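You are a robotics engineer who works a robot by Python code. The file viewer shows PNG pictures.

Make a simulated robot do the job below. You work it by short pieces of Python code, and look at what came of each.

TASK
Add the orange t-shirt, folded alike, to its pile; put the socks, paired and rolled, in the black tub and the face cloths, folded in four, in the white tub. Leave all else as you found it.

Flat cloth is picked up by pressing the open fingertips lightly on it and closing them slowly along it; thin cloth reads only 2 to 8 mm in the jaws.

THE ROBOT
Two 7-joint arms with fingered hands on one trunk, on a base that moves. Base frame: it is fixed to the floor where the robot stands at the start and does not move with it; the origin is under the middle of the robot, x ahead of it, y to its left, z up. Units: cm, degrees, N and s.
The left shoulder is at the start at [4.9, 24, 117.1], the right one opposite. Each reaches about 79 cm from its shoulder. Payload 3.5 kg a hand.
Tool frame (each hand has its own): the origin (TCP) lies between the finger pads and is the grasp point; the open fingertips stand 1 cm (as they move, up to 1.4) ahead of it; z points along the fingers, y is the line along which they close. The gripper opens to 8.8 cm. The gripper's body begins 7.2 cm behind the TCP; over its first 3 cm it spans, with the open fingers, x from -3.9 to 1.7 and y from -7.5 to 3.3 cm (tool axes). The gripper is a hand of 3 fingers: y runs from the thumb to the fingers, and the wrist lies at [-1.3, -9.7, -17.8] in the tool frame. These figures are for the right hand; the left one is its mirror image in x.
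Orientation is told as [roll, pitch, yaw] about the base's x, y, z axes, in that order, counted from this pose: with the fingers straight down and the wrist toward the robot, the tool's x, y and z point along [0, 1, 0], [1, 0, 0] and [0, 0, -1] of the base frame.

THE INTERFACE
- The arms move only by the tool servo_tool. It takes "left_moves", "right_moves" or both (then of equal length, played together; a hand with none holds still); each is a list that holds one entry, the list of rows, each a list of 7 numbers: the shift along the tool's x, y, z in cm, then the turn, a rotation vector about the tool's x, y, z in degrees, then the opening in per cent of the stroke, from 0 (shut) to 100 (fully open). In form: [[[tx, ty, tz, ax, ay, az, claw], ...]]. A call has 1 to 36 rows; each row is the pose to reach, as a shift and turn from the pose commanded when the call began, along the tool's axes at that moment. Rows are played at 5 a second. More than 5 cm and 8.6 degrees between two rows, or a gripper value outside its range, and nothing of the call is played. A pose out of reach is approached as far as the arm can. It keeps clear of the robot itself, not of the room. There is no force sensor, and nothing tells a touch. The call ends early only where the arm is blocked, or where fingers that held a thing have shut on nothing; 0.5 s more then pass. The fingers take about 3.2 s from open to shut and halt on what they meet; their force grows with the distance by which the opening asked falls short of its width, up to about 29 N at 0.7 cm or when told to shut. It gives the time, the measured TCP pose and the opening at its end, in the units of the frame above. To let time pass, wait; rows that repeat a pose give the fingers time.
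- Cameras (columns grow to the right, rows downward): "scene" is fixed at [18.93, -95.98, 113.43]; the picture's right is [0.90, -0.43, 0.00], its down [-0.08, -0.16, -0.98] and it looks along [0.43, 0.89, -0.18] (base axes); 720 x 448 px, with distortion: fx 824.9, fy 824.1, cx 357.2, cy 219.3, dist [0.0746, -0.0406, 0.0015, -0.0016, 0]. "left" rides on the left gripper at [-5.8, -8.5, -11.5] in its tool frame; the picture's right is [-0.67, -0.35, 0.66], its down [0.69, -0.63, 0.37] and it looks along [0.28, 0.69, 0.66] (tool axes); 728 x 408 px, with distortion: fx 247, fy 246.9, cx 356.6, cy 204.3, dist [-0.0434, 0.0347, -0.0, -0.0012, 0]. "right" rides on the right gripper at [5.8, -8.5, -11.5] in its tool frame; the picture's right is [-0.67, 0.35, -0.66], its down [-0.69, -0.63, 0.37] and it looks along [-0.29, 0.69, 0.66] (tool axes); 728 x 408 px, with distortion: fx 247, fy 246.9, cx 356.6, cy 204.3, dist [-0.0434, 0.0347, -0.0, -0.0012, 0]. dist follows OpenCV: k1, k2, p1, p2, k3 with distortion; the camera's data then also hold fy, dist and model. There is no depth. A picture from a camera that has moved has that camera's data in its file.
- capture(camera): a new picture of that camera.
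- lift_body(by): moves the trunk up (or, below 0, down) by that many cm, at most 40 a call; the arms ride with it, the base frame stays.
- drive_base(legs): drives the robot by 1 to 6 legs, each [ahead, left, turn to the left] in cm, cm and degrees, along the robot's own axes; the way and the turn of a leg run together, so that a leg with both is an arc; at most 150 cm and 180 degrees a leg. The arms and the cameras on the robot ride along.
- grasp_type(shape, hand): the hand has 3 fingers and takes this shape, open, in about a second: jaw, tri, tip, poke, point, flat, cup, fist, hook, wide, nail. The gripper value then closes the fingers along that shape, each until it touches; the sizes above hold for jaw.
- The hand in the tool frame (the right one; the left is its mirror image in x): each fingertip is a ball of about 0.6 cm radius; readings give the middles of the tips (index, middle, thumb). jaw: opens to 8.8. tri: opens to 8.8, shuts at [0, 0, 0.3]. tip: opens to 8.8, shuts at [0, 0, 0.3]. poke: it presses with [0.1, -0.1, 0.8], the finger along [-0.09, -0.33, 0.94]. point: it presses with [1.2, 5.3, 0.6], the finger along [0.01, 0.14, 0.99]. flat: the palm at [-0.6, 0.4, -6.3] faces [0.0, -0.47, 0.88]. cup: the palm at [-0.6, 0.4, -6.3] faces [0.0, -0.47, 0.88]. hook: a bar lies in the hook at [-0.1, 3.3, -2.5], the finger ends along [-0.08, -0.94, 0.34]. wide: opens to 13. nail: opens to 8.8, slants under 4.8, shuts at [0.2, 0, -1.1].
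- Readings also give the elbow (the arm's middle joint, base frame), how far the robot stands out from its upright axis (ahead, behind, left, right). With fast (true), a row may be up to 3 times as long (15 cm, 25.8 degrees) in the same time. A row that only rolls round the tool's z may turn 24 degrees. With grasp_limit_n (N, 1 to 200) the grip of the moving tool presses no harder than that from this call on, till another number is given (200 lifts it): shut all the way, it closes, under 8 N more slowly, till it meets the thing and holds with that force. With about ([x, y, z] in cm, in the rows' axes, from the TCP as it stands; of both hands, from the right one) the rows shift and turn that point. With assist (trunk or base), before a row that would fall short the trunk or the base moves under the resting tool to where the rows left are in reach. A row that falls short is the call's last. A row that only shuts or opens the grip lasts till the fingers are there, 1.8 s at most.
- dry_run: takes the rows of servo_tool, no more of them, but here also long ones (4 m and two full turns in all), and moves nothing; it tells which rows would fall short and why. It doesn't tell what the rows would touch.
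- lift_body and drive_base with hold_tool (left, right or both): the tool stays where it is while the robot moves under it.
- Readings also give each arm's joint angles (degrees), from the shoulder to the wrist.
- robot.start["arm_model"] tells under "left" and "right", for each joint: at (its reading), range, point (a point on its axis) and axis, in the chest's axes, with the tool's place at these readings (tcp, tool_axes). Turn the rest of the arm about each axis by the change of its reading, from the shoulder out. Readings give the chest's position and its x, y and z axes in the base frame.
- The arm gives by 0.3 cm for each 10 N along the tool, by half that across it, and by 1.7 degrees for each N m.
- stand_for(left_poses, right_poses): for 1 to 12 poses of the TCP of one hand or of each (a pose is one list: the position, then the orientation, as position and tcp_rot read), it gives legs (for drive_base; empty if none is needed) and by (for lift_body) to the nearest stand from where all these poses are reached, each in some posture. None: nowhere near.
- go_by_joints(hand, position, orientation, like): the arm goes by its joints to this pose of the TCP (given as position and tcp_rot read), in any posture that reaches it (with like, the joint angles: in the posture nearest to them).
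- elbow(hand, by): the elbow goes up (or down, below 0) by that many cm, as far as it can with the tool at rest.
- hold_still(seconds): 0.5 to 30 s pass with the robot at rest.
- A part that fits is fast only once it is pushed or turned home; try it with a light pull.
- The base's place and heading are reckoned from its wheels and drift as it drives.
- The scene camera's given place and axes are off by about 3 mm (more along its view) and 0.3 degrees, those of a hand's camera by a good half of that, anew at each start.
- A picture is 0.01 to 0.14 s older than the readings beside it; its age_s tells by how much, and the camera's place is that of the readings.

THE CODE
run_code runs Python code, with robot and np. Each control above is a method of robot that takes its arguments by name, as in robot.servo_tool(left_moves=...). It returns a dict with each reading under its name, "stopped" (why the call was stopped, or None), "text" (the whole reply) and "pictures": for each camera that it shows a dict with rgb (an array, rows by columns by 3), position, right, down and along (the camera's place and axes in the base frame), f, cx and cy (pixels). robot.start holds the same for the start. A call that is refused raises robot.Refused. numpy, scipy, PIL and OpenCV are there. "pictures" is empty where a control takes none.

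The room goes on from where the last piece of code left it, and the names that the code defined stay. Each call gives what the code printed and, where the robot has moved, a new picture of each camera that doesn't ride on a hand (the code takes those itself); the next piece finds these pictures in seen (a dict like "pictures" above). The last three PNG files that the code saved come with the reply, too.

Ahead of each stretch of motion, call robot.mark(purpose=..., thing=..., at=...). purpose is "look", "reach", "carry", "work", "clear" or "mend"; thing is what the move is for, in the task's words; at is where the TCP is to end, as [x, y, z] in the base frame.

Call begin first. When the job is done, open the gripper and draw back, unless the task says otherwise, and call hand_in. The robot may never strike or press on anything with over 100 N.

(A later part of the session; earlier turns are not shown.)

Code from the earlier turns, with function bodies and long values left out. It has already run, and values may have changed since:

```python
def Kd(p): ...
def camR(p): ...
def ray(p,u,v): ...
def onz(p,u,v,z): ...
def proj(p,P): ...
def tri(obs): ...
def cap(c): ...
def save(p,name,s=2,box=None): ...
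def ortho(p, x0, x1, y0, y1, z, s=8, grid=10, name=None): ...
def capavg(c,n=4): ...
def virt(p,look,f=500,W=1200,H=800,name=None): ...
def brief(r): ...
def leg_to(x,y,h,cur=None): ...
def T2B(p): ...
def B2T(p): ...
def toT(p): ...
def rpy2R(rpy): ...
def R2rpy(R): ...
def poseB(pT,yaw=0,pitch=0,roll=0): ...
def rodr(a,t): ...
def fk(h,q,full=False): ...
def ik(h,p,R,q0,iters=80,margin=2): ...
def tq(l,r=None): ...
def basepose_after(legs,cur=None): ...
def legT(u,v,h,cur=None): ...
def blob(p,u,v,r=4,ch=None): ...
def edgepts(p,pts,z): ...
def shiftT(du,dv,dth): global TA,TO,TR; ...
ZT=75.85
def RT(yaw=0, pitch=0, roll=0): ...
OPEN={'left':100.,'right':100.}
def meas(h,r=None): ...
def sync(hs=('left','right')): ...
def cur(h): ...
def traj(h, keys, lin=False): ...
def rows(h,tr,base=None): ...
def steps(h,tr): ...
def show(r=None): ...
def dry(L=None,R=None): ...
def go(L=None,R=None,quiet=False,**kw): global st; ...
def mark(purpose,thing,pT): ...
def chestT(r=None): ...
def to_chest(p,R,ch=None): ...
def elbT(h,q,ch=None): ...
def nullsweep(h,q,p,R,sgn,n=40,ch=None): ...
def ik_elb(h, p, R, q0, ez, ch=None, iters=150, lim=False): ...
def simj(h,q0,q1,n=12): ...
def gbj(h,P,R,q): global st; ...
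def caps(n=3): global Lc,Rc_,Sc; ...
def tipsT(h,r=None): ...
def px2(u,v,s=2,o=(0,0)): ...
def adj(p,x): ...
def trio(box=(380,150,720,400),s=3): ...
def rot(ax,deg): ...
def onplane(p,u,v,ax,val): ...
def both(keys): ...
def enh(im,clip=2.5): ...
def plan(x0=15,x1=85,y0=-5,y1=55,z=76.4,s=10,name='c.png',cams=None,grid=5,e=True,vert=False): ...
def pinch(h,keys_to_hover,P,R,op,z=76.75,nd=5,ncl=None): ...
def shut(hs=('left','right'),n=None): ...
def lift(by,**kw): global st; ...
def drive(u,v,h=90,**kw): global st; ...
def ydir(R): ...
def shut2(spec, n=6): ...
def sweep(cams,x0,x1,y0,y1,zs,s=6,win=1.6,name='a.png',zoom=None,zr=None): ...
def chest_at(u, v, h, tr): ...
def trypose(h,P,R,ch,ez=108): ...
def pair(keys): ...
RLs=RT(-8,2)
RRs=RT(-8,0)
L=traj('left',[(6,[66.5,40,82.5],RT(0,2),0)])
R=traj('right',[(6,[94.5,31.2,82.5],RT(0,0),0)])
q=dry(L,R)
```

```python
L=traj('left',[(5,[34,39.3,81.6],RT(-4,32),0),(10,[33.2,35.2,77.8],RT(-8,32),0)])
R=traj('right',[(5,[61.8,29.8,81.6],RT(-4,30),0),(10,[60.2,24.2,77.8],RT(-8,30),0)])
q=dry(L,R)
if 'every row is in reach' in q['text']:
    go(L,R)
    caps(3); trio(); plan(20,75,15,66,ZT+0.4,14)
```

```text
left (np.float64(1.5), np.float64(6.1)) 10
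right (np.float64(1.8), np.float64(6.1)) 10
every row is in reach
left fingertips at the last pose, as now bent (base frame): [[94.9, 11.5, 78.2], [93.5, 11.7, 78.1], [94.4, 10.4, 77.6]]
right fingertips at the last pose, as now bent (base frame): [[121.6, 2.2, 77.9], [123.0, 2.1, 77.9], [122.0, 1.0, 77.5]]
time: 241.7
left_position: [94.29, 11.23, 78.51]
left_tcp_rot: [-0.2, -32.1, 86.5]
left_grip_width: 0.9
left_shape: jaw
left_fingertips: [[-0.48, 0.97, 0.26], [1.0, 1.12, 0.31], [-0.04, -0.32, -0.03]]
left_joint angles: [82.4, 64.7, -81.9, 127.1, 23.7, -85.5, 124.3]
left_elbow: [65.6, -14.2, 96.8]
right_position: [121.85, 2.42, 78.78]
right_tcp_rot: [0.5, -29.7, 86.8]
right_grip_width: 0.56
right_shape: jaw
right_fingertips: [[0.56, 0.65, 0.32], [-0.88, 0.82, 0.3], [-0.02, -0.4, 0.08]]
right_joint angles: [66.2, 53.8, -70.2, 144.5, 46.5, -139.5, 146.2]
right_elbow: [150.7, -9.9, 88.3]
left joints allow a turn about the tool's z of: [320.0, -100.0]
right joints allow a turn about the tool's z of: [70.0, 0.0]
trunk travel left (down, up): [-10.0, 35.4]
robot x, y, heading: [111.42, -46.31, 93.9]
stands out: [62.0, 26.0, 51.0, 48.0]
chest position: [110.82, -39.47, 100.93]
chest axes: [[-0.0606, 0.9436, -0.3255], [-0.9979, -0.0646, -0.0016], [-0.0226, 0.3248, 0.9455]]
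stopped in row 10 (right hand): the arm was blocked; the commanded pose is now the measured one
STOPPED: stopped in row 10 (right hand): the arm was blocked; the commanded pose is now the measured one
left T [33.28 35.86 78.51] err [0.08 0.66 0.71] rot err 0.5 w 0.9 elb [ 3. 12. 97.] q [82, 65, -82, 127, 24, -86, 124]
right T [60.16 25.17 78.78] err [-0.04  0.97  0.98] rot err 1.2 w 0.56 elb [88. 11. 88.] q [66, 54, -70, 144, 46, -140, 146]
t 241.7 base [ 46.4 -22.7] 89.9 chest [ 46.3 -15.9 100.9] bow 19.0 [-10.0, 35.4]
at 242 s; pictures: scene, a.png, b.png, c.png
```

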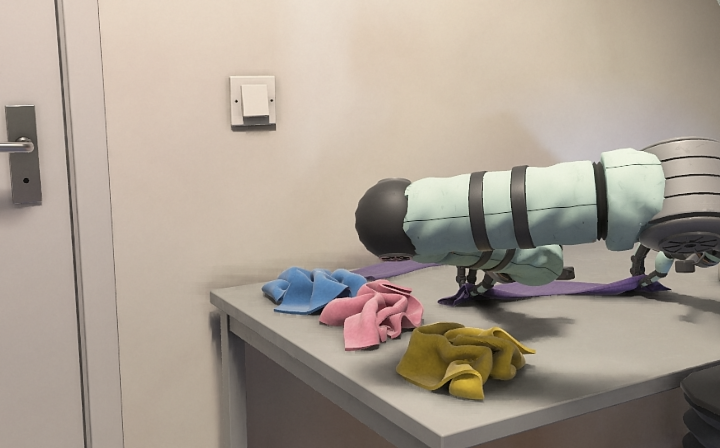

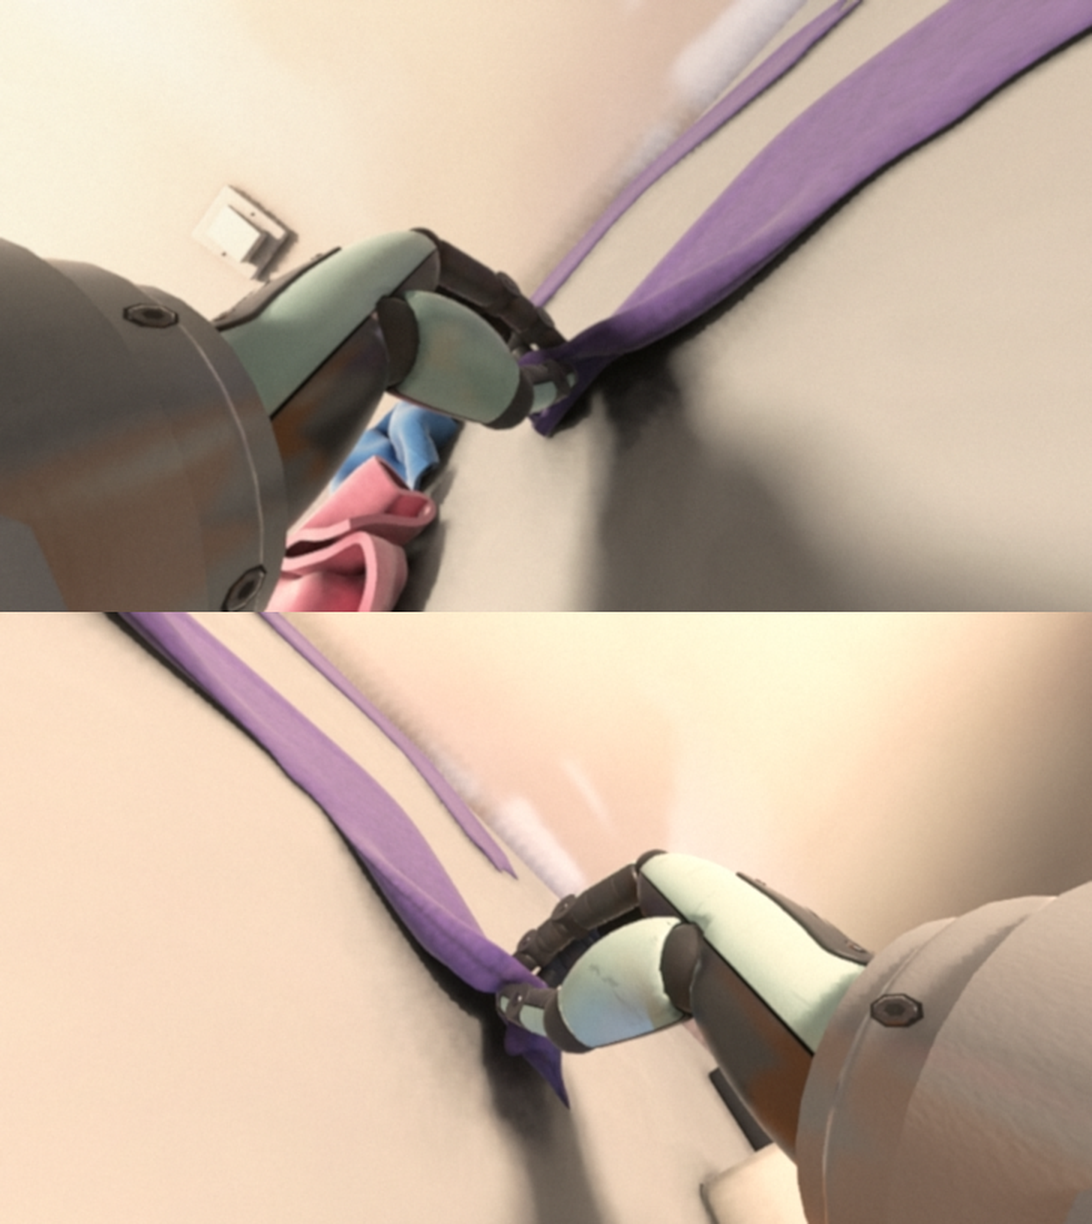

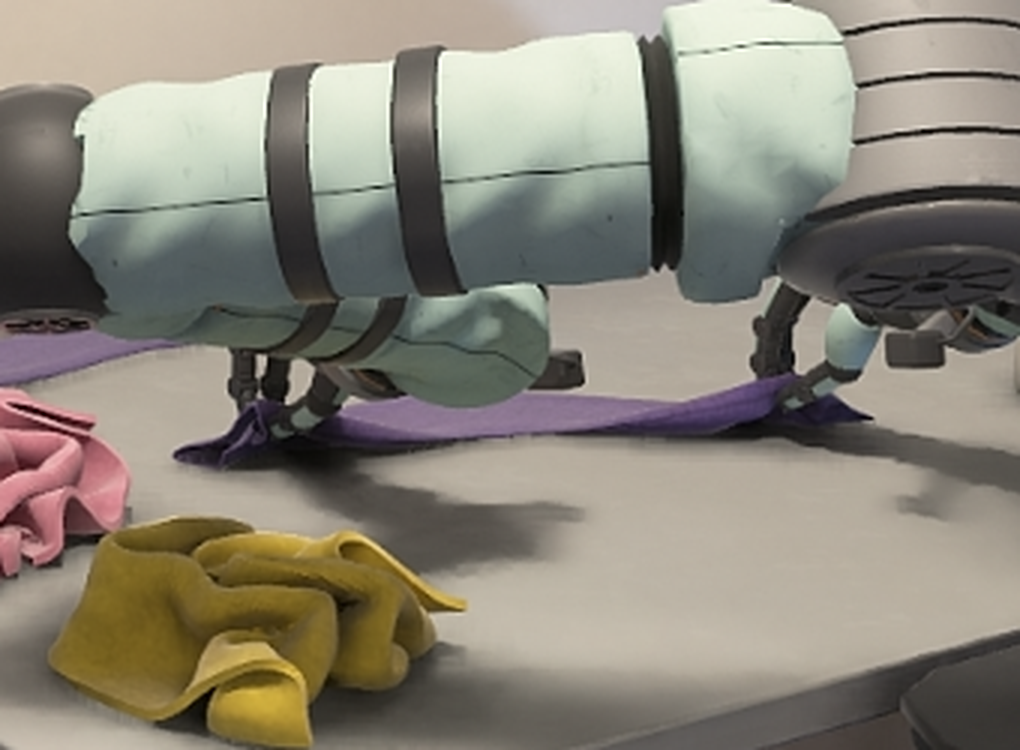

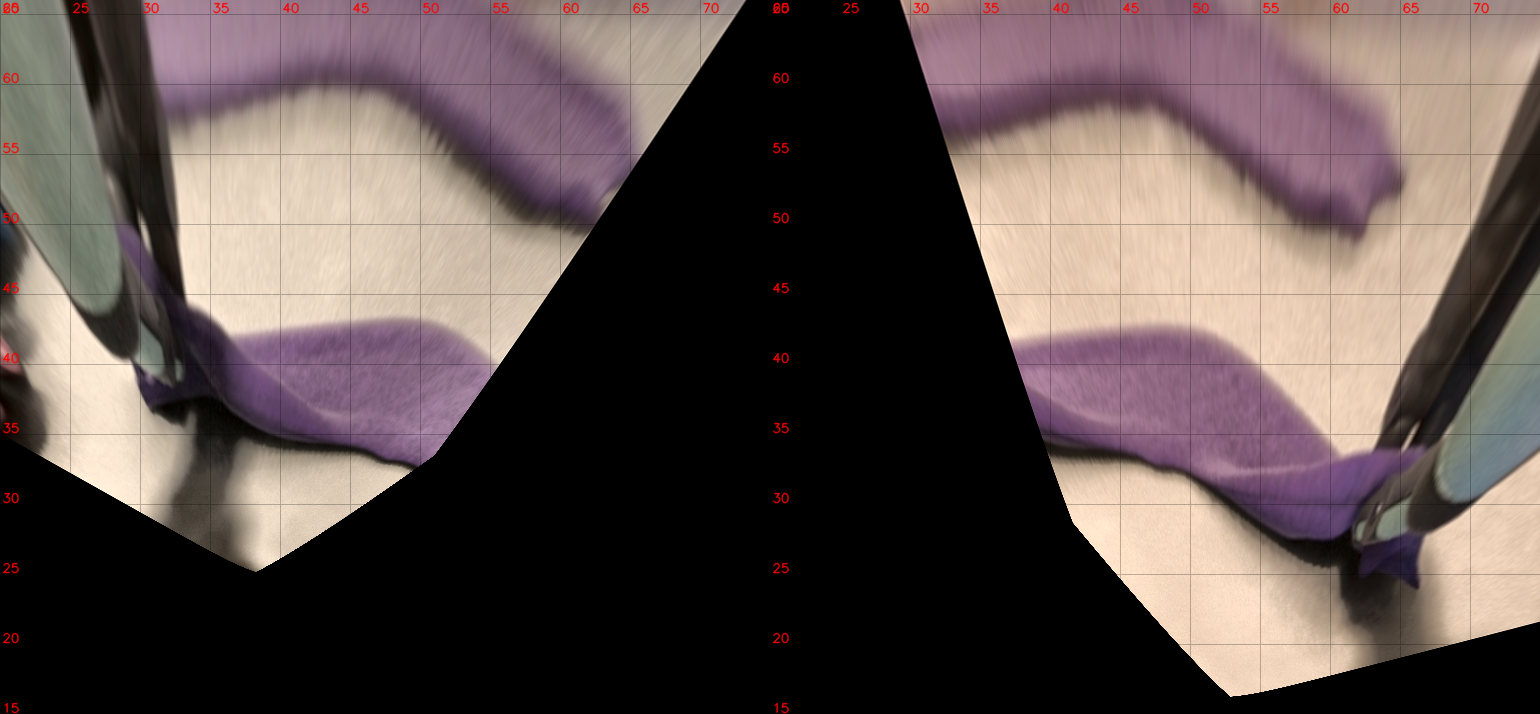

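```python
mark('clear','socks',[31,44,90])
L=traj('left',[(4,[33.3,35.4,78.9],RT(-8,26),34),(8,[32.5,37,84],RT(-8,10),42),(13,[30,44,93],RT(-10,-10),45)])
R=traj('right',[(4,[60.2,25.0,79.3],RT(-8,22),34),(8,[60.2,28,84.5],RT(0,6),42),(13,[60,38,93],RT(15,-12),45)])
q=dry(L,R)
if 'every row is in reach' in q['text']:
    go(L,R)
    caps(3); trio(); plan(20,110,0,68,ZT+0.4,10,vert=True)
```

```text
left (np.float64(2.8), np.float64(4.0)) 13
right (np.float64(3.2), np.float64(4.7)) 13
every row is in reach
left fingertips at the last pose, as now bent (base frame): [[91.2, 20.1, 92.6], [89.7, 20.3, 92.6], [90.7, 18.9, 93.1]]
right fingertips at the last pose, as now bent (base frame): [[120.2, 15.6, 92.5], [121.6, 16.2, 92.5], [121.1, 14.9, 92.9]]
time: 242.4
left_position: [94.33, 11.19, 78.58]
left_tcp_rot: [-0.2, -32.0, 86.5]
left_grip_width: 1.06
left_shape: jaw
left_fingertips: [[-0.55, 1.1, 0.27], [0.92, 1.23, 0.31], [-0.02, -0.93, 0.14]]
left_joint angles: [82.4, 64.7, -81.8, 126.9, 23.9, -85.3, 124.1]
left_elbow: [65.6, -14.2, 96.8]
right_position: [121.78, 2.48, 79.1]
right_tcp_rot: [0.5, -29.7, 86.8]
right_grip_width: 1.37
right_shape: jaw
right_fingertips: [[0.47, 1.25, 0.34], [-0.91, 1.25, 0.28], [0.08, -1.1, 0.28]]
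right_joint angles: [65.3, 53.3, -68.4, 144.3, 46.5, -139.3, 144.6]
right_elbow: [150.7, -10.1, 87.9]
left joints allow a turn about the tool's z of: [320.0, -100.0]
right joints allow a turn about the tool's z of: [70.0, 0.0]
trunk travel left (down, up): [-10.1, 35.4]
robot x, y, heading: [111.43, -46.31, 93.9]
stands out: [62.0, 26.0, 51.0, 47.0]
chest position: [110.84, -39.6, 100.95]
chest axes: [[-0.0603, 0.9441, -0.3242], [-0.9979, -0.0644, -0.0017], [-0.0224, 0.3234, 0.946]]
stopped in row 2 (right hand): the arm was blocked; the commanded pose is now the measured one
STOPPED: stopped in row 2 (right hand): the arm was blocked; the commanded pose is now the measured one
left T [33.31 35.82 78.58] err [  3.31  -8.18 -14.42] rot err 42.1 w 1.06 elb [ 3. 12. 97.] q [82, 65, -82, 127, 24, -85, 124]
right T [60.1  25.23 79.1 ] err [  0.1  -12.77 -13.9 ] rot err 47.0 w 1.37 elb [88. 11. 88.] q [65, 53, -68, 144, 46, -139, 145]
t 242.4 base [ 46.4 -22.7] 89.9 chest [ 46.3 -16.  101. ] bow 18.9 [-10.1, 35.4]
at 243 s; pictures: scene, a.png, b.png, c.png
```

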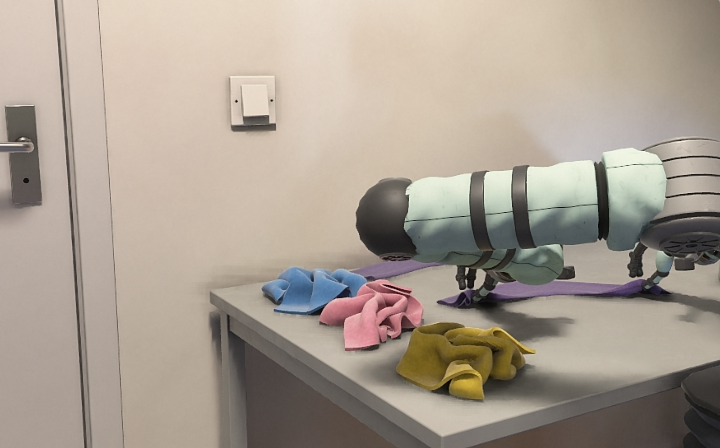

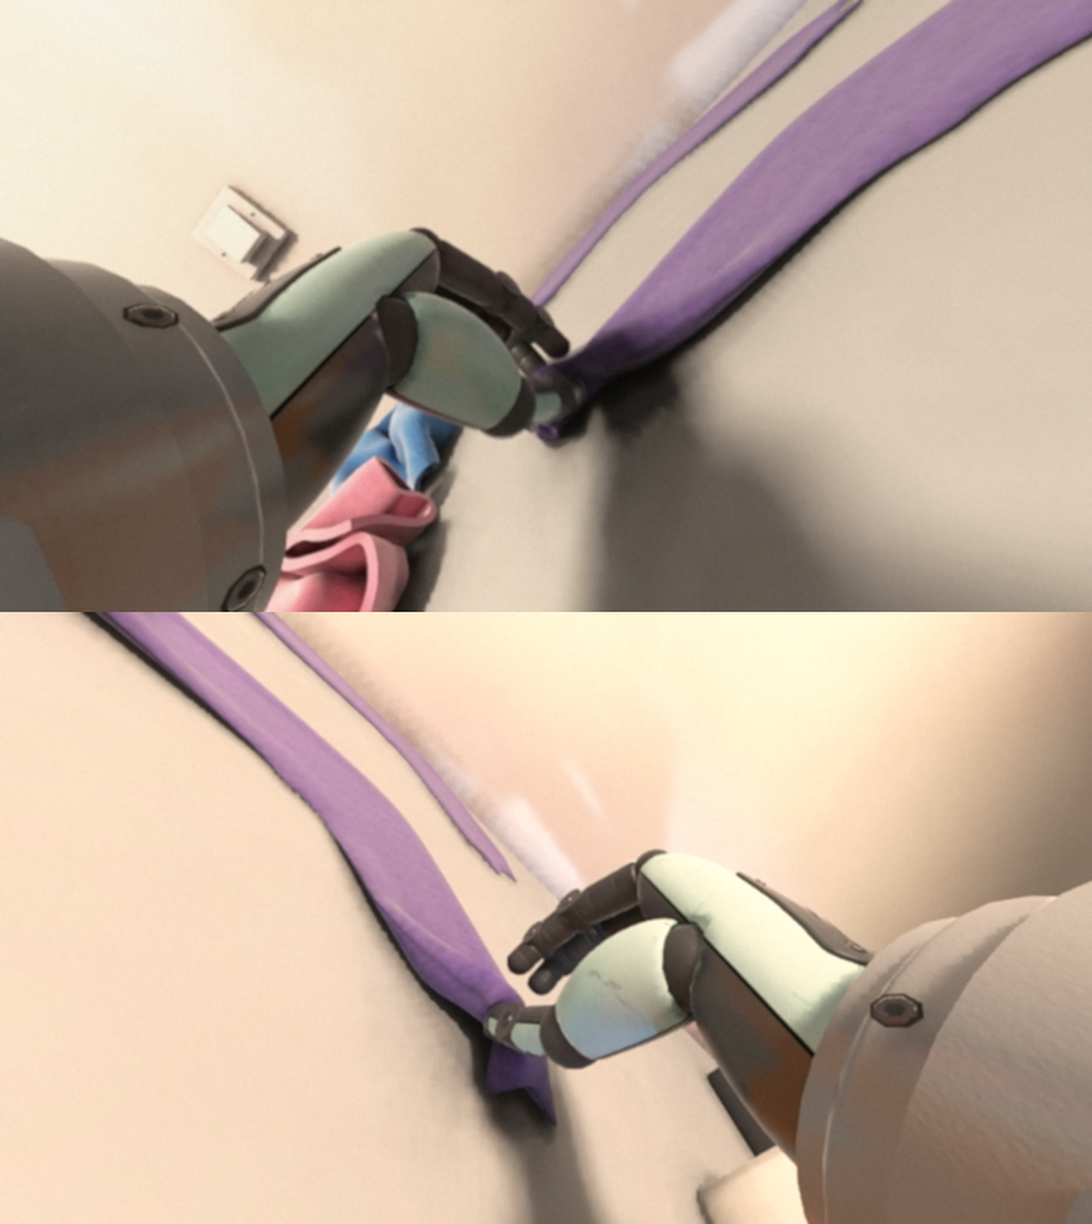

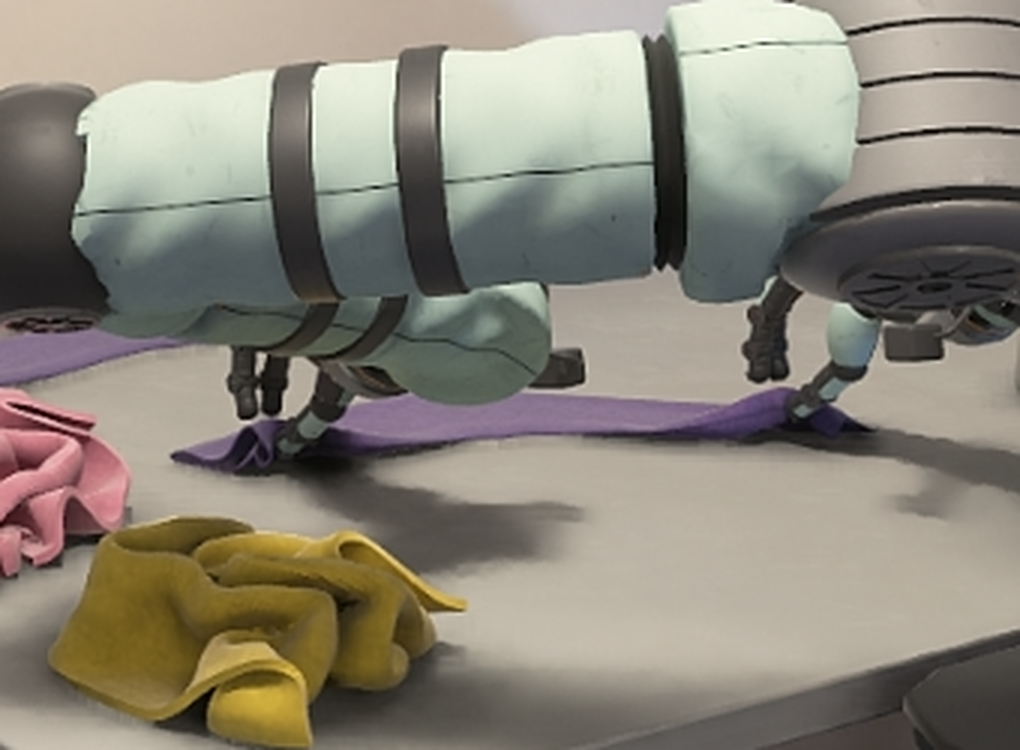

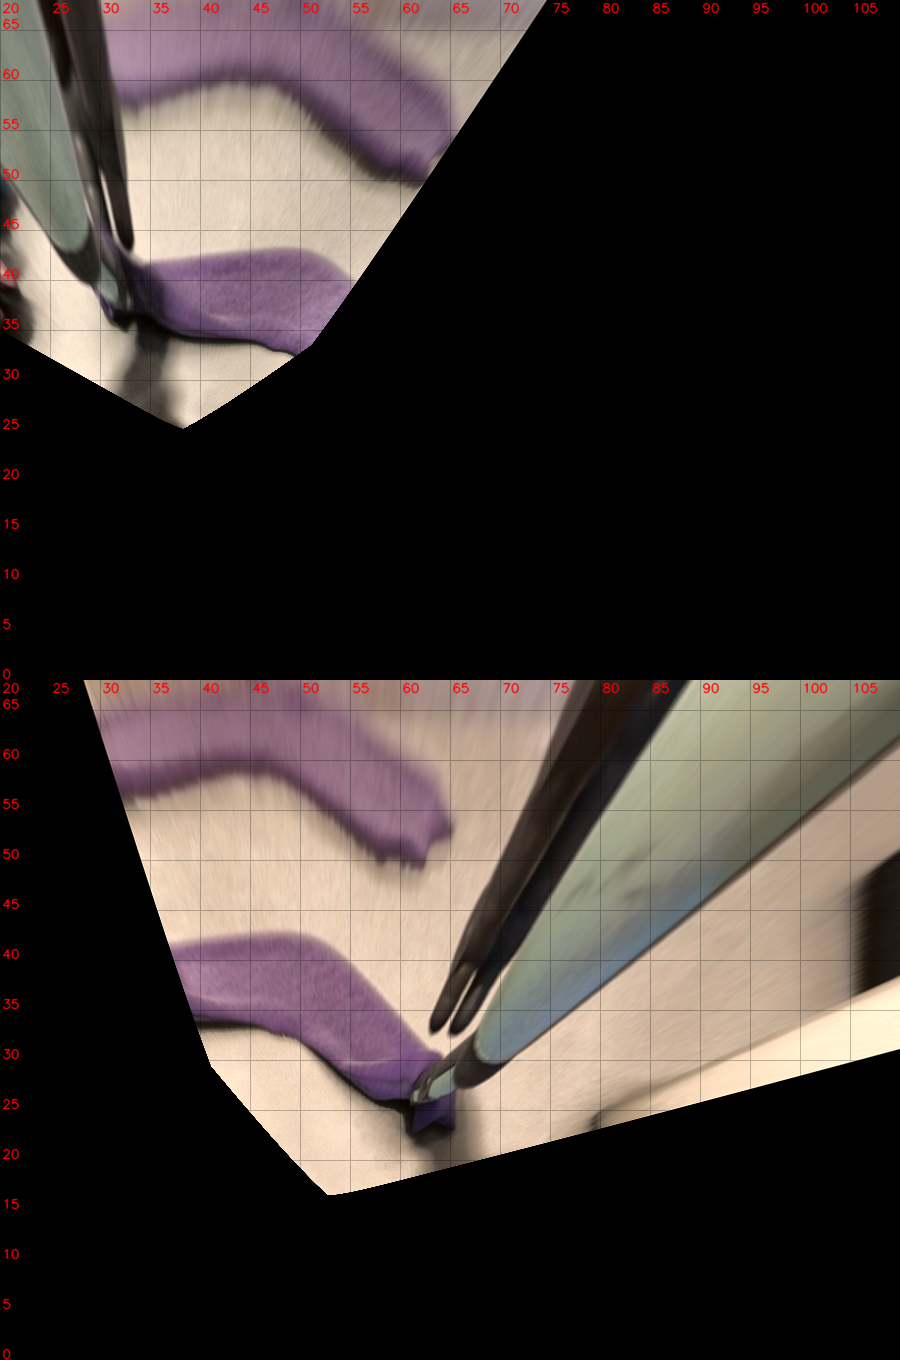

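```python
mark('mend','socks',cur('right')[0])
st=robot.elbow(hand='right',by=14); sync(); print(st['text'][-200:]); show()
```

```text
ng: [111.43, -46.31, 93.9]
stands out: [62.0, 26.0, 51.0, 47.0]
chest position: [110.85, -39.61, 100.95]
chest axes: [[-0.0607, 0.9441, -0.3241], [-0.9979, -0.0646, -0.0015], [-0.0224, 0.3233, 0.946]]
left T [33.29 35.83 78.62] err [0. 0. 0.] rot err 0.0 w 1.46 elb [ 3. 12. 97.] q [82, 65, -82, 127, 24, -85, 124]
right T [60.1  25.26 79.12] err [0. 0. 0.] rot err 0.0 w 1.48 elb [88. 11. 88.] q [65, 53, -68, 144, 47, -139, 144]
t 243.1 base [ 46.4 -22.7] 89.9 chest [ 46.3 -16.  101. ] bow 18.9 [-10.1, 35.4]
at 243 s; pictures: scene
```

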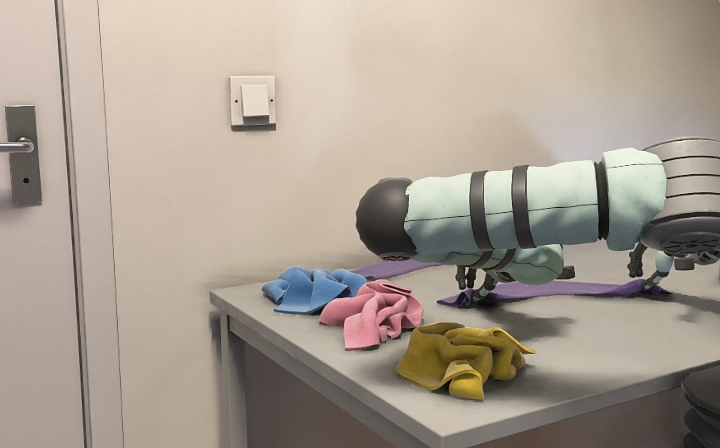

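```python
print(st['text'][:300])
mark('clear','socks',cur('right')[0]+[0,0,5])
lift(5); show()
caps(3); trio(); plan(20,110,0,68,ZT+0.4,10,vert=True)
```

```text
time: 243.1
left_position: [94.31, 11.2, 78.62]
left_tcp_rot: [-0.1, -32.1, 86.5]
left_grip_width: 1.46
left_shape: jaw
left_fingertips: [[-0.45, 1.41, 0.27], [1.02, 1.39, 0.39], [-0.05, -1.41, 0.24]]
left_joint angles: [82.5, 64.7, -81.8, 126.9, 24.0, -85.3, 124.0]
left_elbow: [65.6, -14.2, 96.9]
r
time: 243.8
left_position: [94.47, 11.26, 78.74]
left_tcp_rot: [-0.1, -32.1, 86.4]
left_grip_width: 1.46
left_shape: jaw
left_fingertips: [[-0.45, 1.41, 0.27], [1.02, 1.39, 0.39], [-0.05, -1.41, 0.24]]
left_joint angles: [81.6, 64.4, -80.9, 126.8, 23.8, -85.3, 123.5]
left_elbow: [65.6, -14.3, 96.7]
right_position: [121.78, 2.67, 79.44]
right_tcp_rot: [0.5, -30.0, 86.9]
right_grip_width: 1.48
right_shape: jaw
right_fingertips: [[0.55, 1.42, 0.47], [-0.93, 1.37, 0.23], [0.04, -1.57, 0.3]]
right_joint angles: [64.6, 52.9, -67.5, 144.2, 45.9, -139.0, 143.4]
right_elbow: [150.6, -10.2, 87.8]
trunk travel left (down, up): [-10.1, 35.3]
robot x, y, heading: [111.43, -46.3, 93.9]
stands out: [62.0, 26.0, 50.0, 48.0]
chest position: [110.95, -39.59, 101.09]
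chest axes: [[-0.0611, 0.9445, -0.3227], [-0.9979, -0.0647, -0.0006], [-0.0214, 0.322, 0.9465]]
stopped: the arm was blocked; the commanded pose is now the measured one
STOPPED: the arm was blocked; the commanded pose is now the measured one
left T [33.46 35.88 78.74] err [0. 0. 0.] rot err 0.0 w 1.46 elb [ 3. 12. 97.] q [82, 64, -81, 127, 24, -85, 124]
right T [60.11 25.42 79.44] err [0. 0. 0.] rot err 0.0 w 1.48 elb [88. 11. 88.] q [65, 53, -68, 144, 46, -139, 143]
t 243.8 base [ 46.4 -22.7] 89.9 chest [ 46.4 -16.  101.1] bow 18.8 [-10.1, 35.3]
at 244 s; pictures: scene, a.png, b.png, c.png
```

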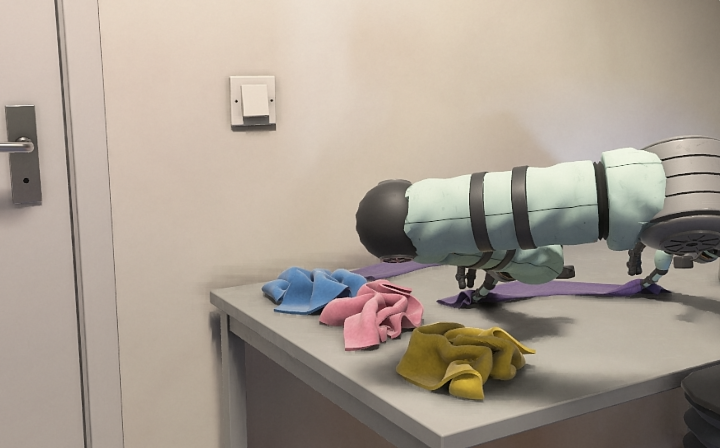

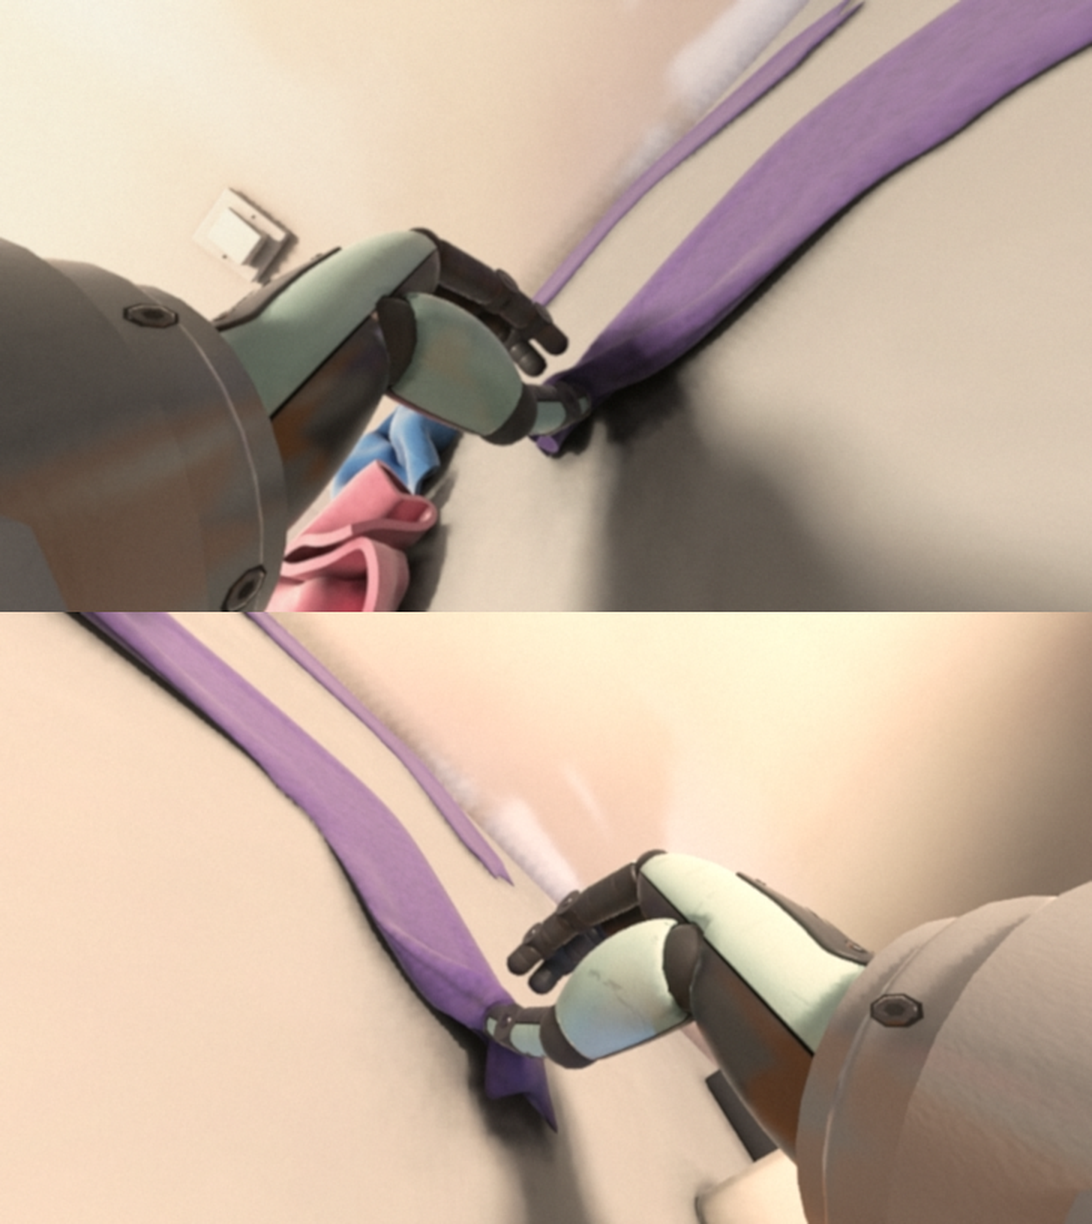

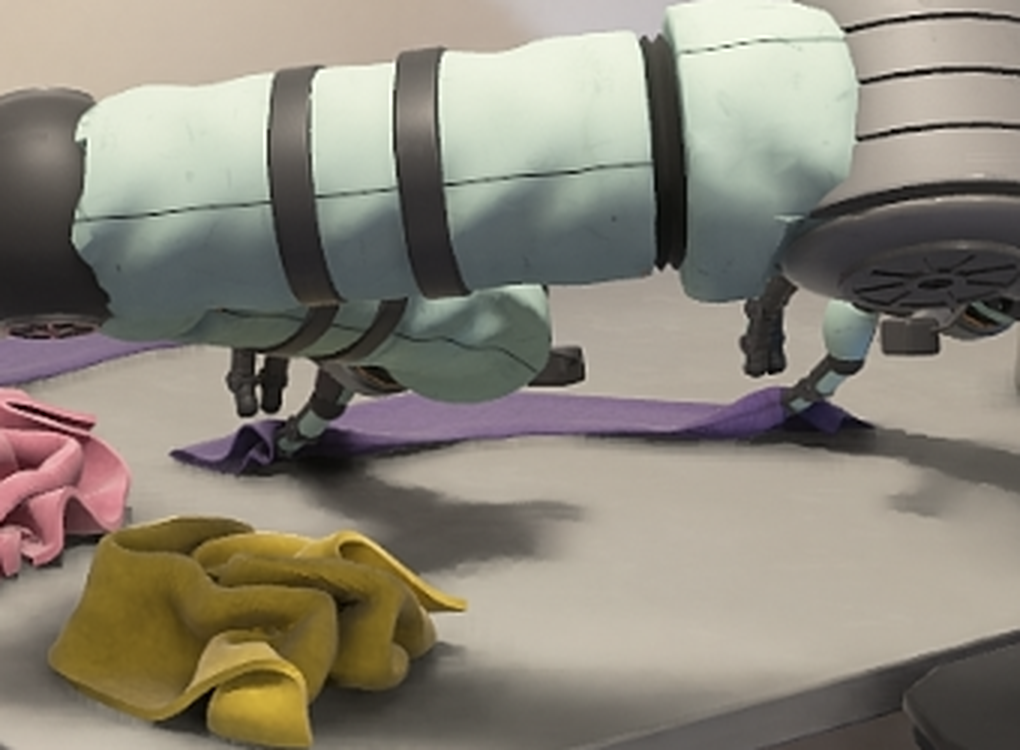

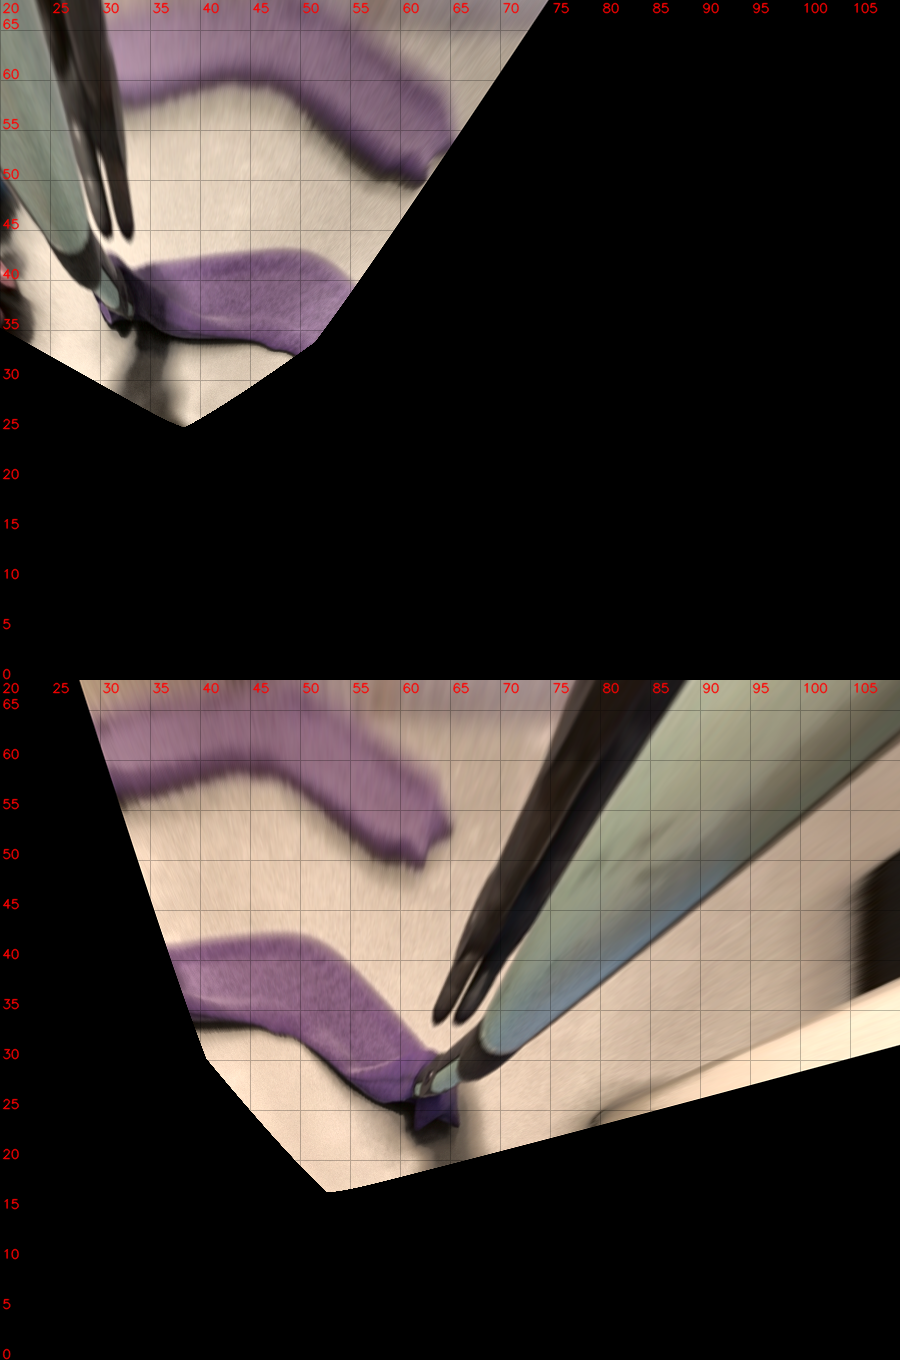

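```python
mark('mend','socks',[60,38,92])
print(OPEN)
L=traj('left',[(1,[33.4,36.5,81],RT(-8,25),22),(2,[33.2,37.5,84],RT(-8,17),28),(4,[32.5,40,88.5],RT(-8,2),38),(7,[31,44,92],RT(-10,-10),45)],lin=True)
R=traj('right',[(1,[60.3,27,83],RT(-6,22.5),22),(2,[60.4,29.5,86.5],RT(-3,14.5),28),(4,[60.4,34,90],RT(5,1),38),(7,[60,39,92],RT(15,-12),45)],lin=True)
q=dry(L,R)
if 'every row is in reach' in q['text']:
    go(L,R)
    caps(3); trio(); plan(20,110,0,68,ZT+0.4,10,vert=True)
```

```text
{'left': np.float64(45.0), 'right': np.float64(45.0)}
left (np.float64(3.2), np.float64(8.0)) 7
right (np.float64(4.3), np.float64(8.5)) 7
every row is in reach
left fingertips at the last pose, as now bent (base frame): [[92.1, 20.5, 91.4], [90.6, 20.7, 91.3], [91.3, 17.9, 92.0]]
right fingertips at the last pose, as now bent (base frame): [[120.0, 17.3, 91.3], [121.3, 17.8, 91.4], [121.3, 14.8, 92.0]]
left T [31.01 44.01 92.  ] err [0.01 0.01 0.  ] rot err 0.2 w 3.81 elb [  9.  16. 109.] q [112, 58, -76, 81, 110, -87, 66]
right T [60.09 39.   92.01] err [0.09 0.   0.01] rot err 0.3 w 3.72 elb [82. 17. 98.] q [89, 47, -36, 91, 108, -124, 80]
t 246.0 base [ 46.4 -22.7] 89.9 chest [ 46.4 -15.7 101.1] bow 19.0 [-10.1, 35.3]
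at 246 s; pictures: scene, a.png, b.png, c.png
```

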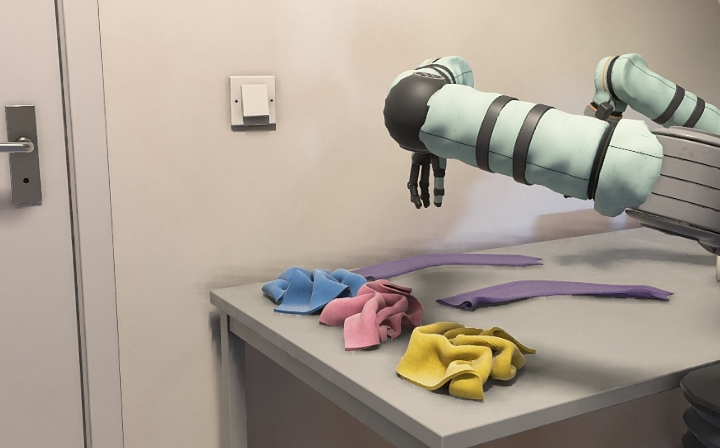

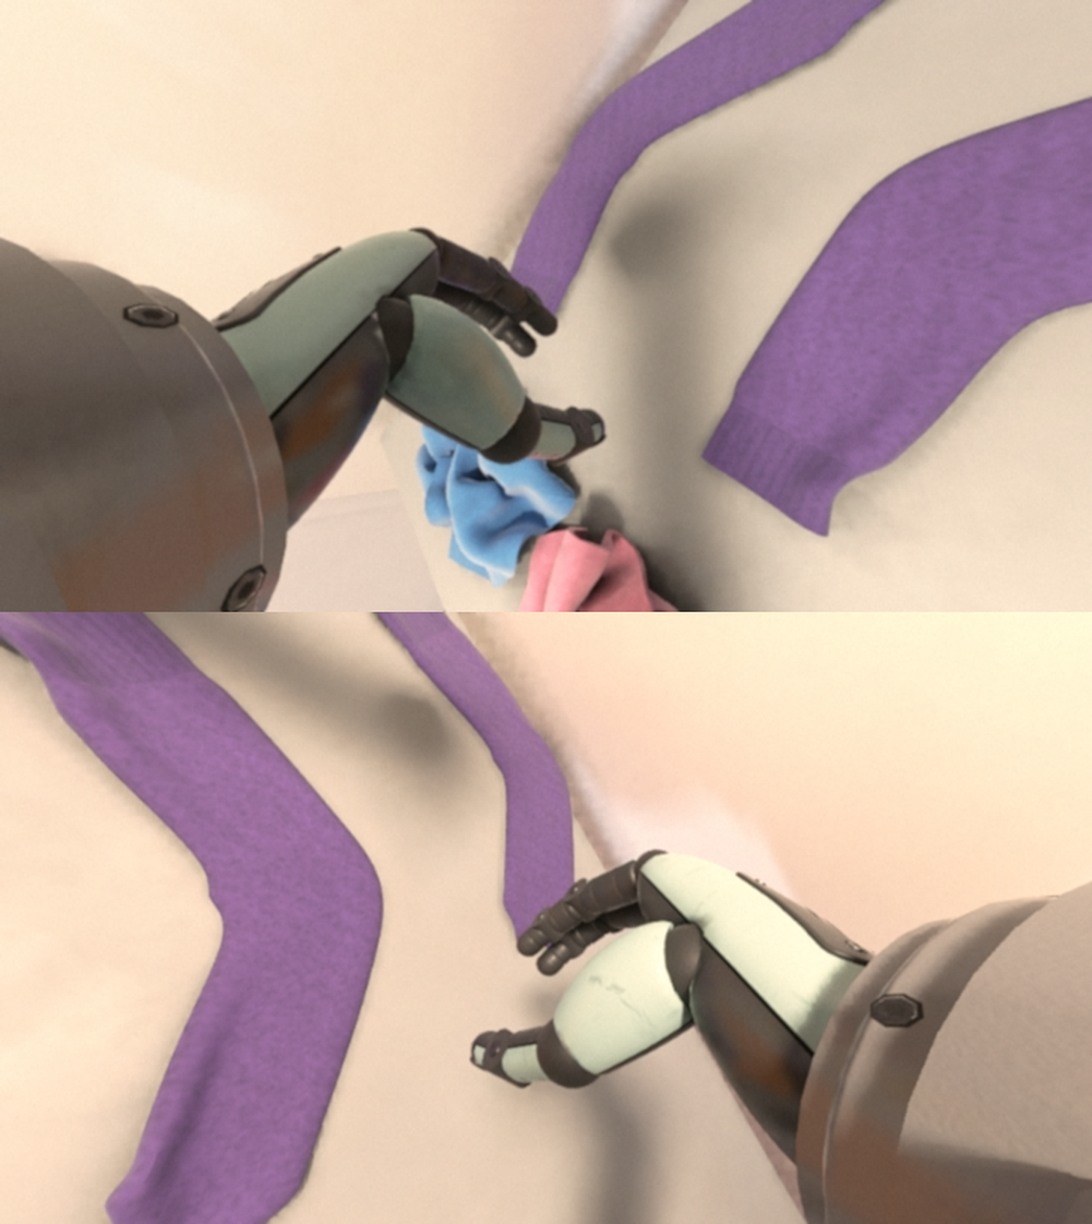

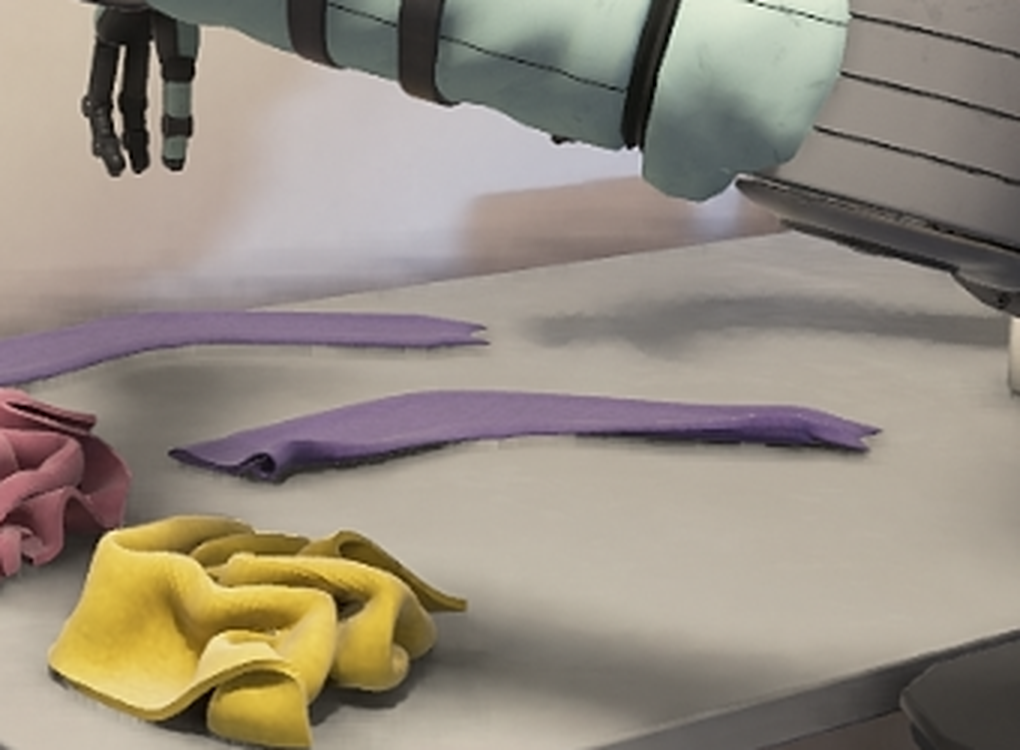

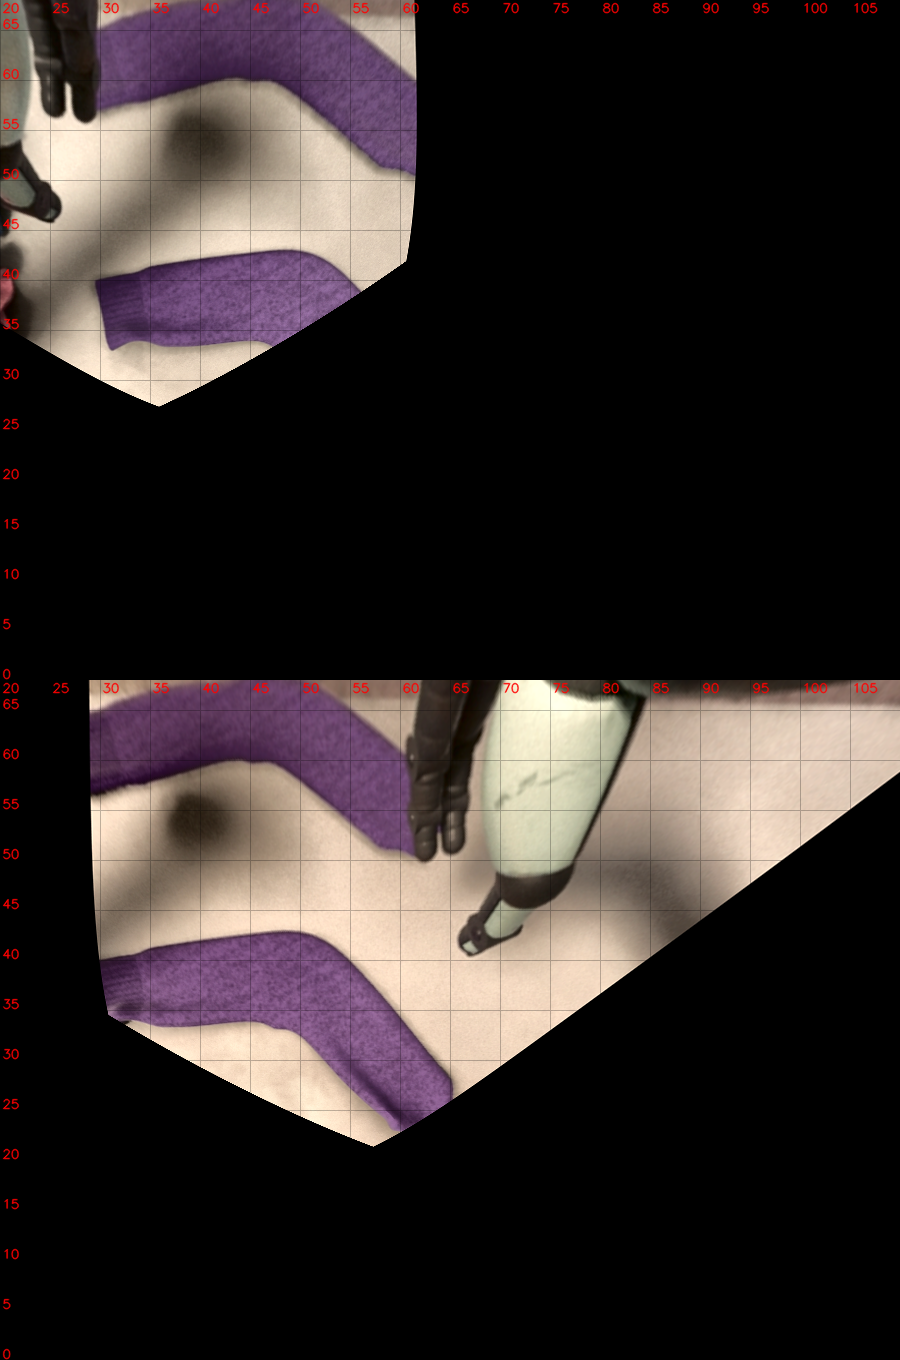

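```python
mark('reach','socks',[60,52.4,77])
st=robot.elbow(hand='right',by=10); sync()
RL1=RT(2,3); RR1=RT(3,0)
L=traj('left',[(7,[29.4,56.5,81.5],RL1,45)])
R=traj('right',[(7,[60,51,81.5],RR1,45)])
q=dry(L,R)
if 'every row is in reach' in q['text']:
    go(L,R); caps(3); trio(); plan(20,70,35,70,ZT+0.4,16)
```

```text
left (np.float64(2.3), np.float64(2.5)) 7
right (np.float64(2.3), np.float64(2.4)) 7
every row is in reach
left fingertips at the last pose, as now bent (base frame): [[89.2, 34.2, 81.3], [87.7, 34.0, 81.2], [89.3, 29.0, 81.2]]
right fingertips at the last pose, as now bent (base frame): [[119.1, 30.6, 81.1], [120.5, 30.9, 81.1], [120.3, 25.5, 81.2]]
left T [29.38 56.56 81.5 ] err [-0.02  0.06  0.  ] rot err 0.2 w 3.84 elb [ 16.  20. 101.] q [102, 41, -77, 51, 84, -63, 61]
right T [60.02 51.07 81.46] err [ 0.02  0.07 -0.04] rot err 0.4 w 3.72 elb [ 80.  18. 101.] q [99, 46, -72, 70, 82, -72, 69]
t 249.9 base [ 46.4 -22.7] 89.9 chest [ 46.4 -15.6 101.2] bow 19.0 [-10.1, 35.3]
at 250 s; pictures: scene, a.png, b.png, c.png
```

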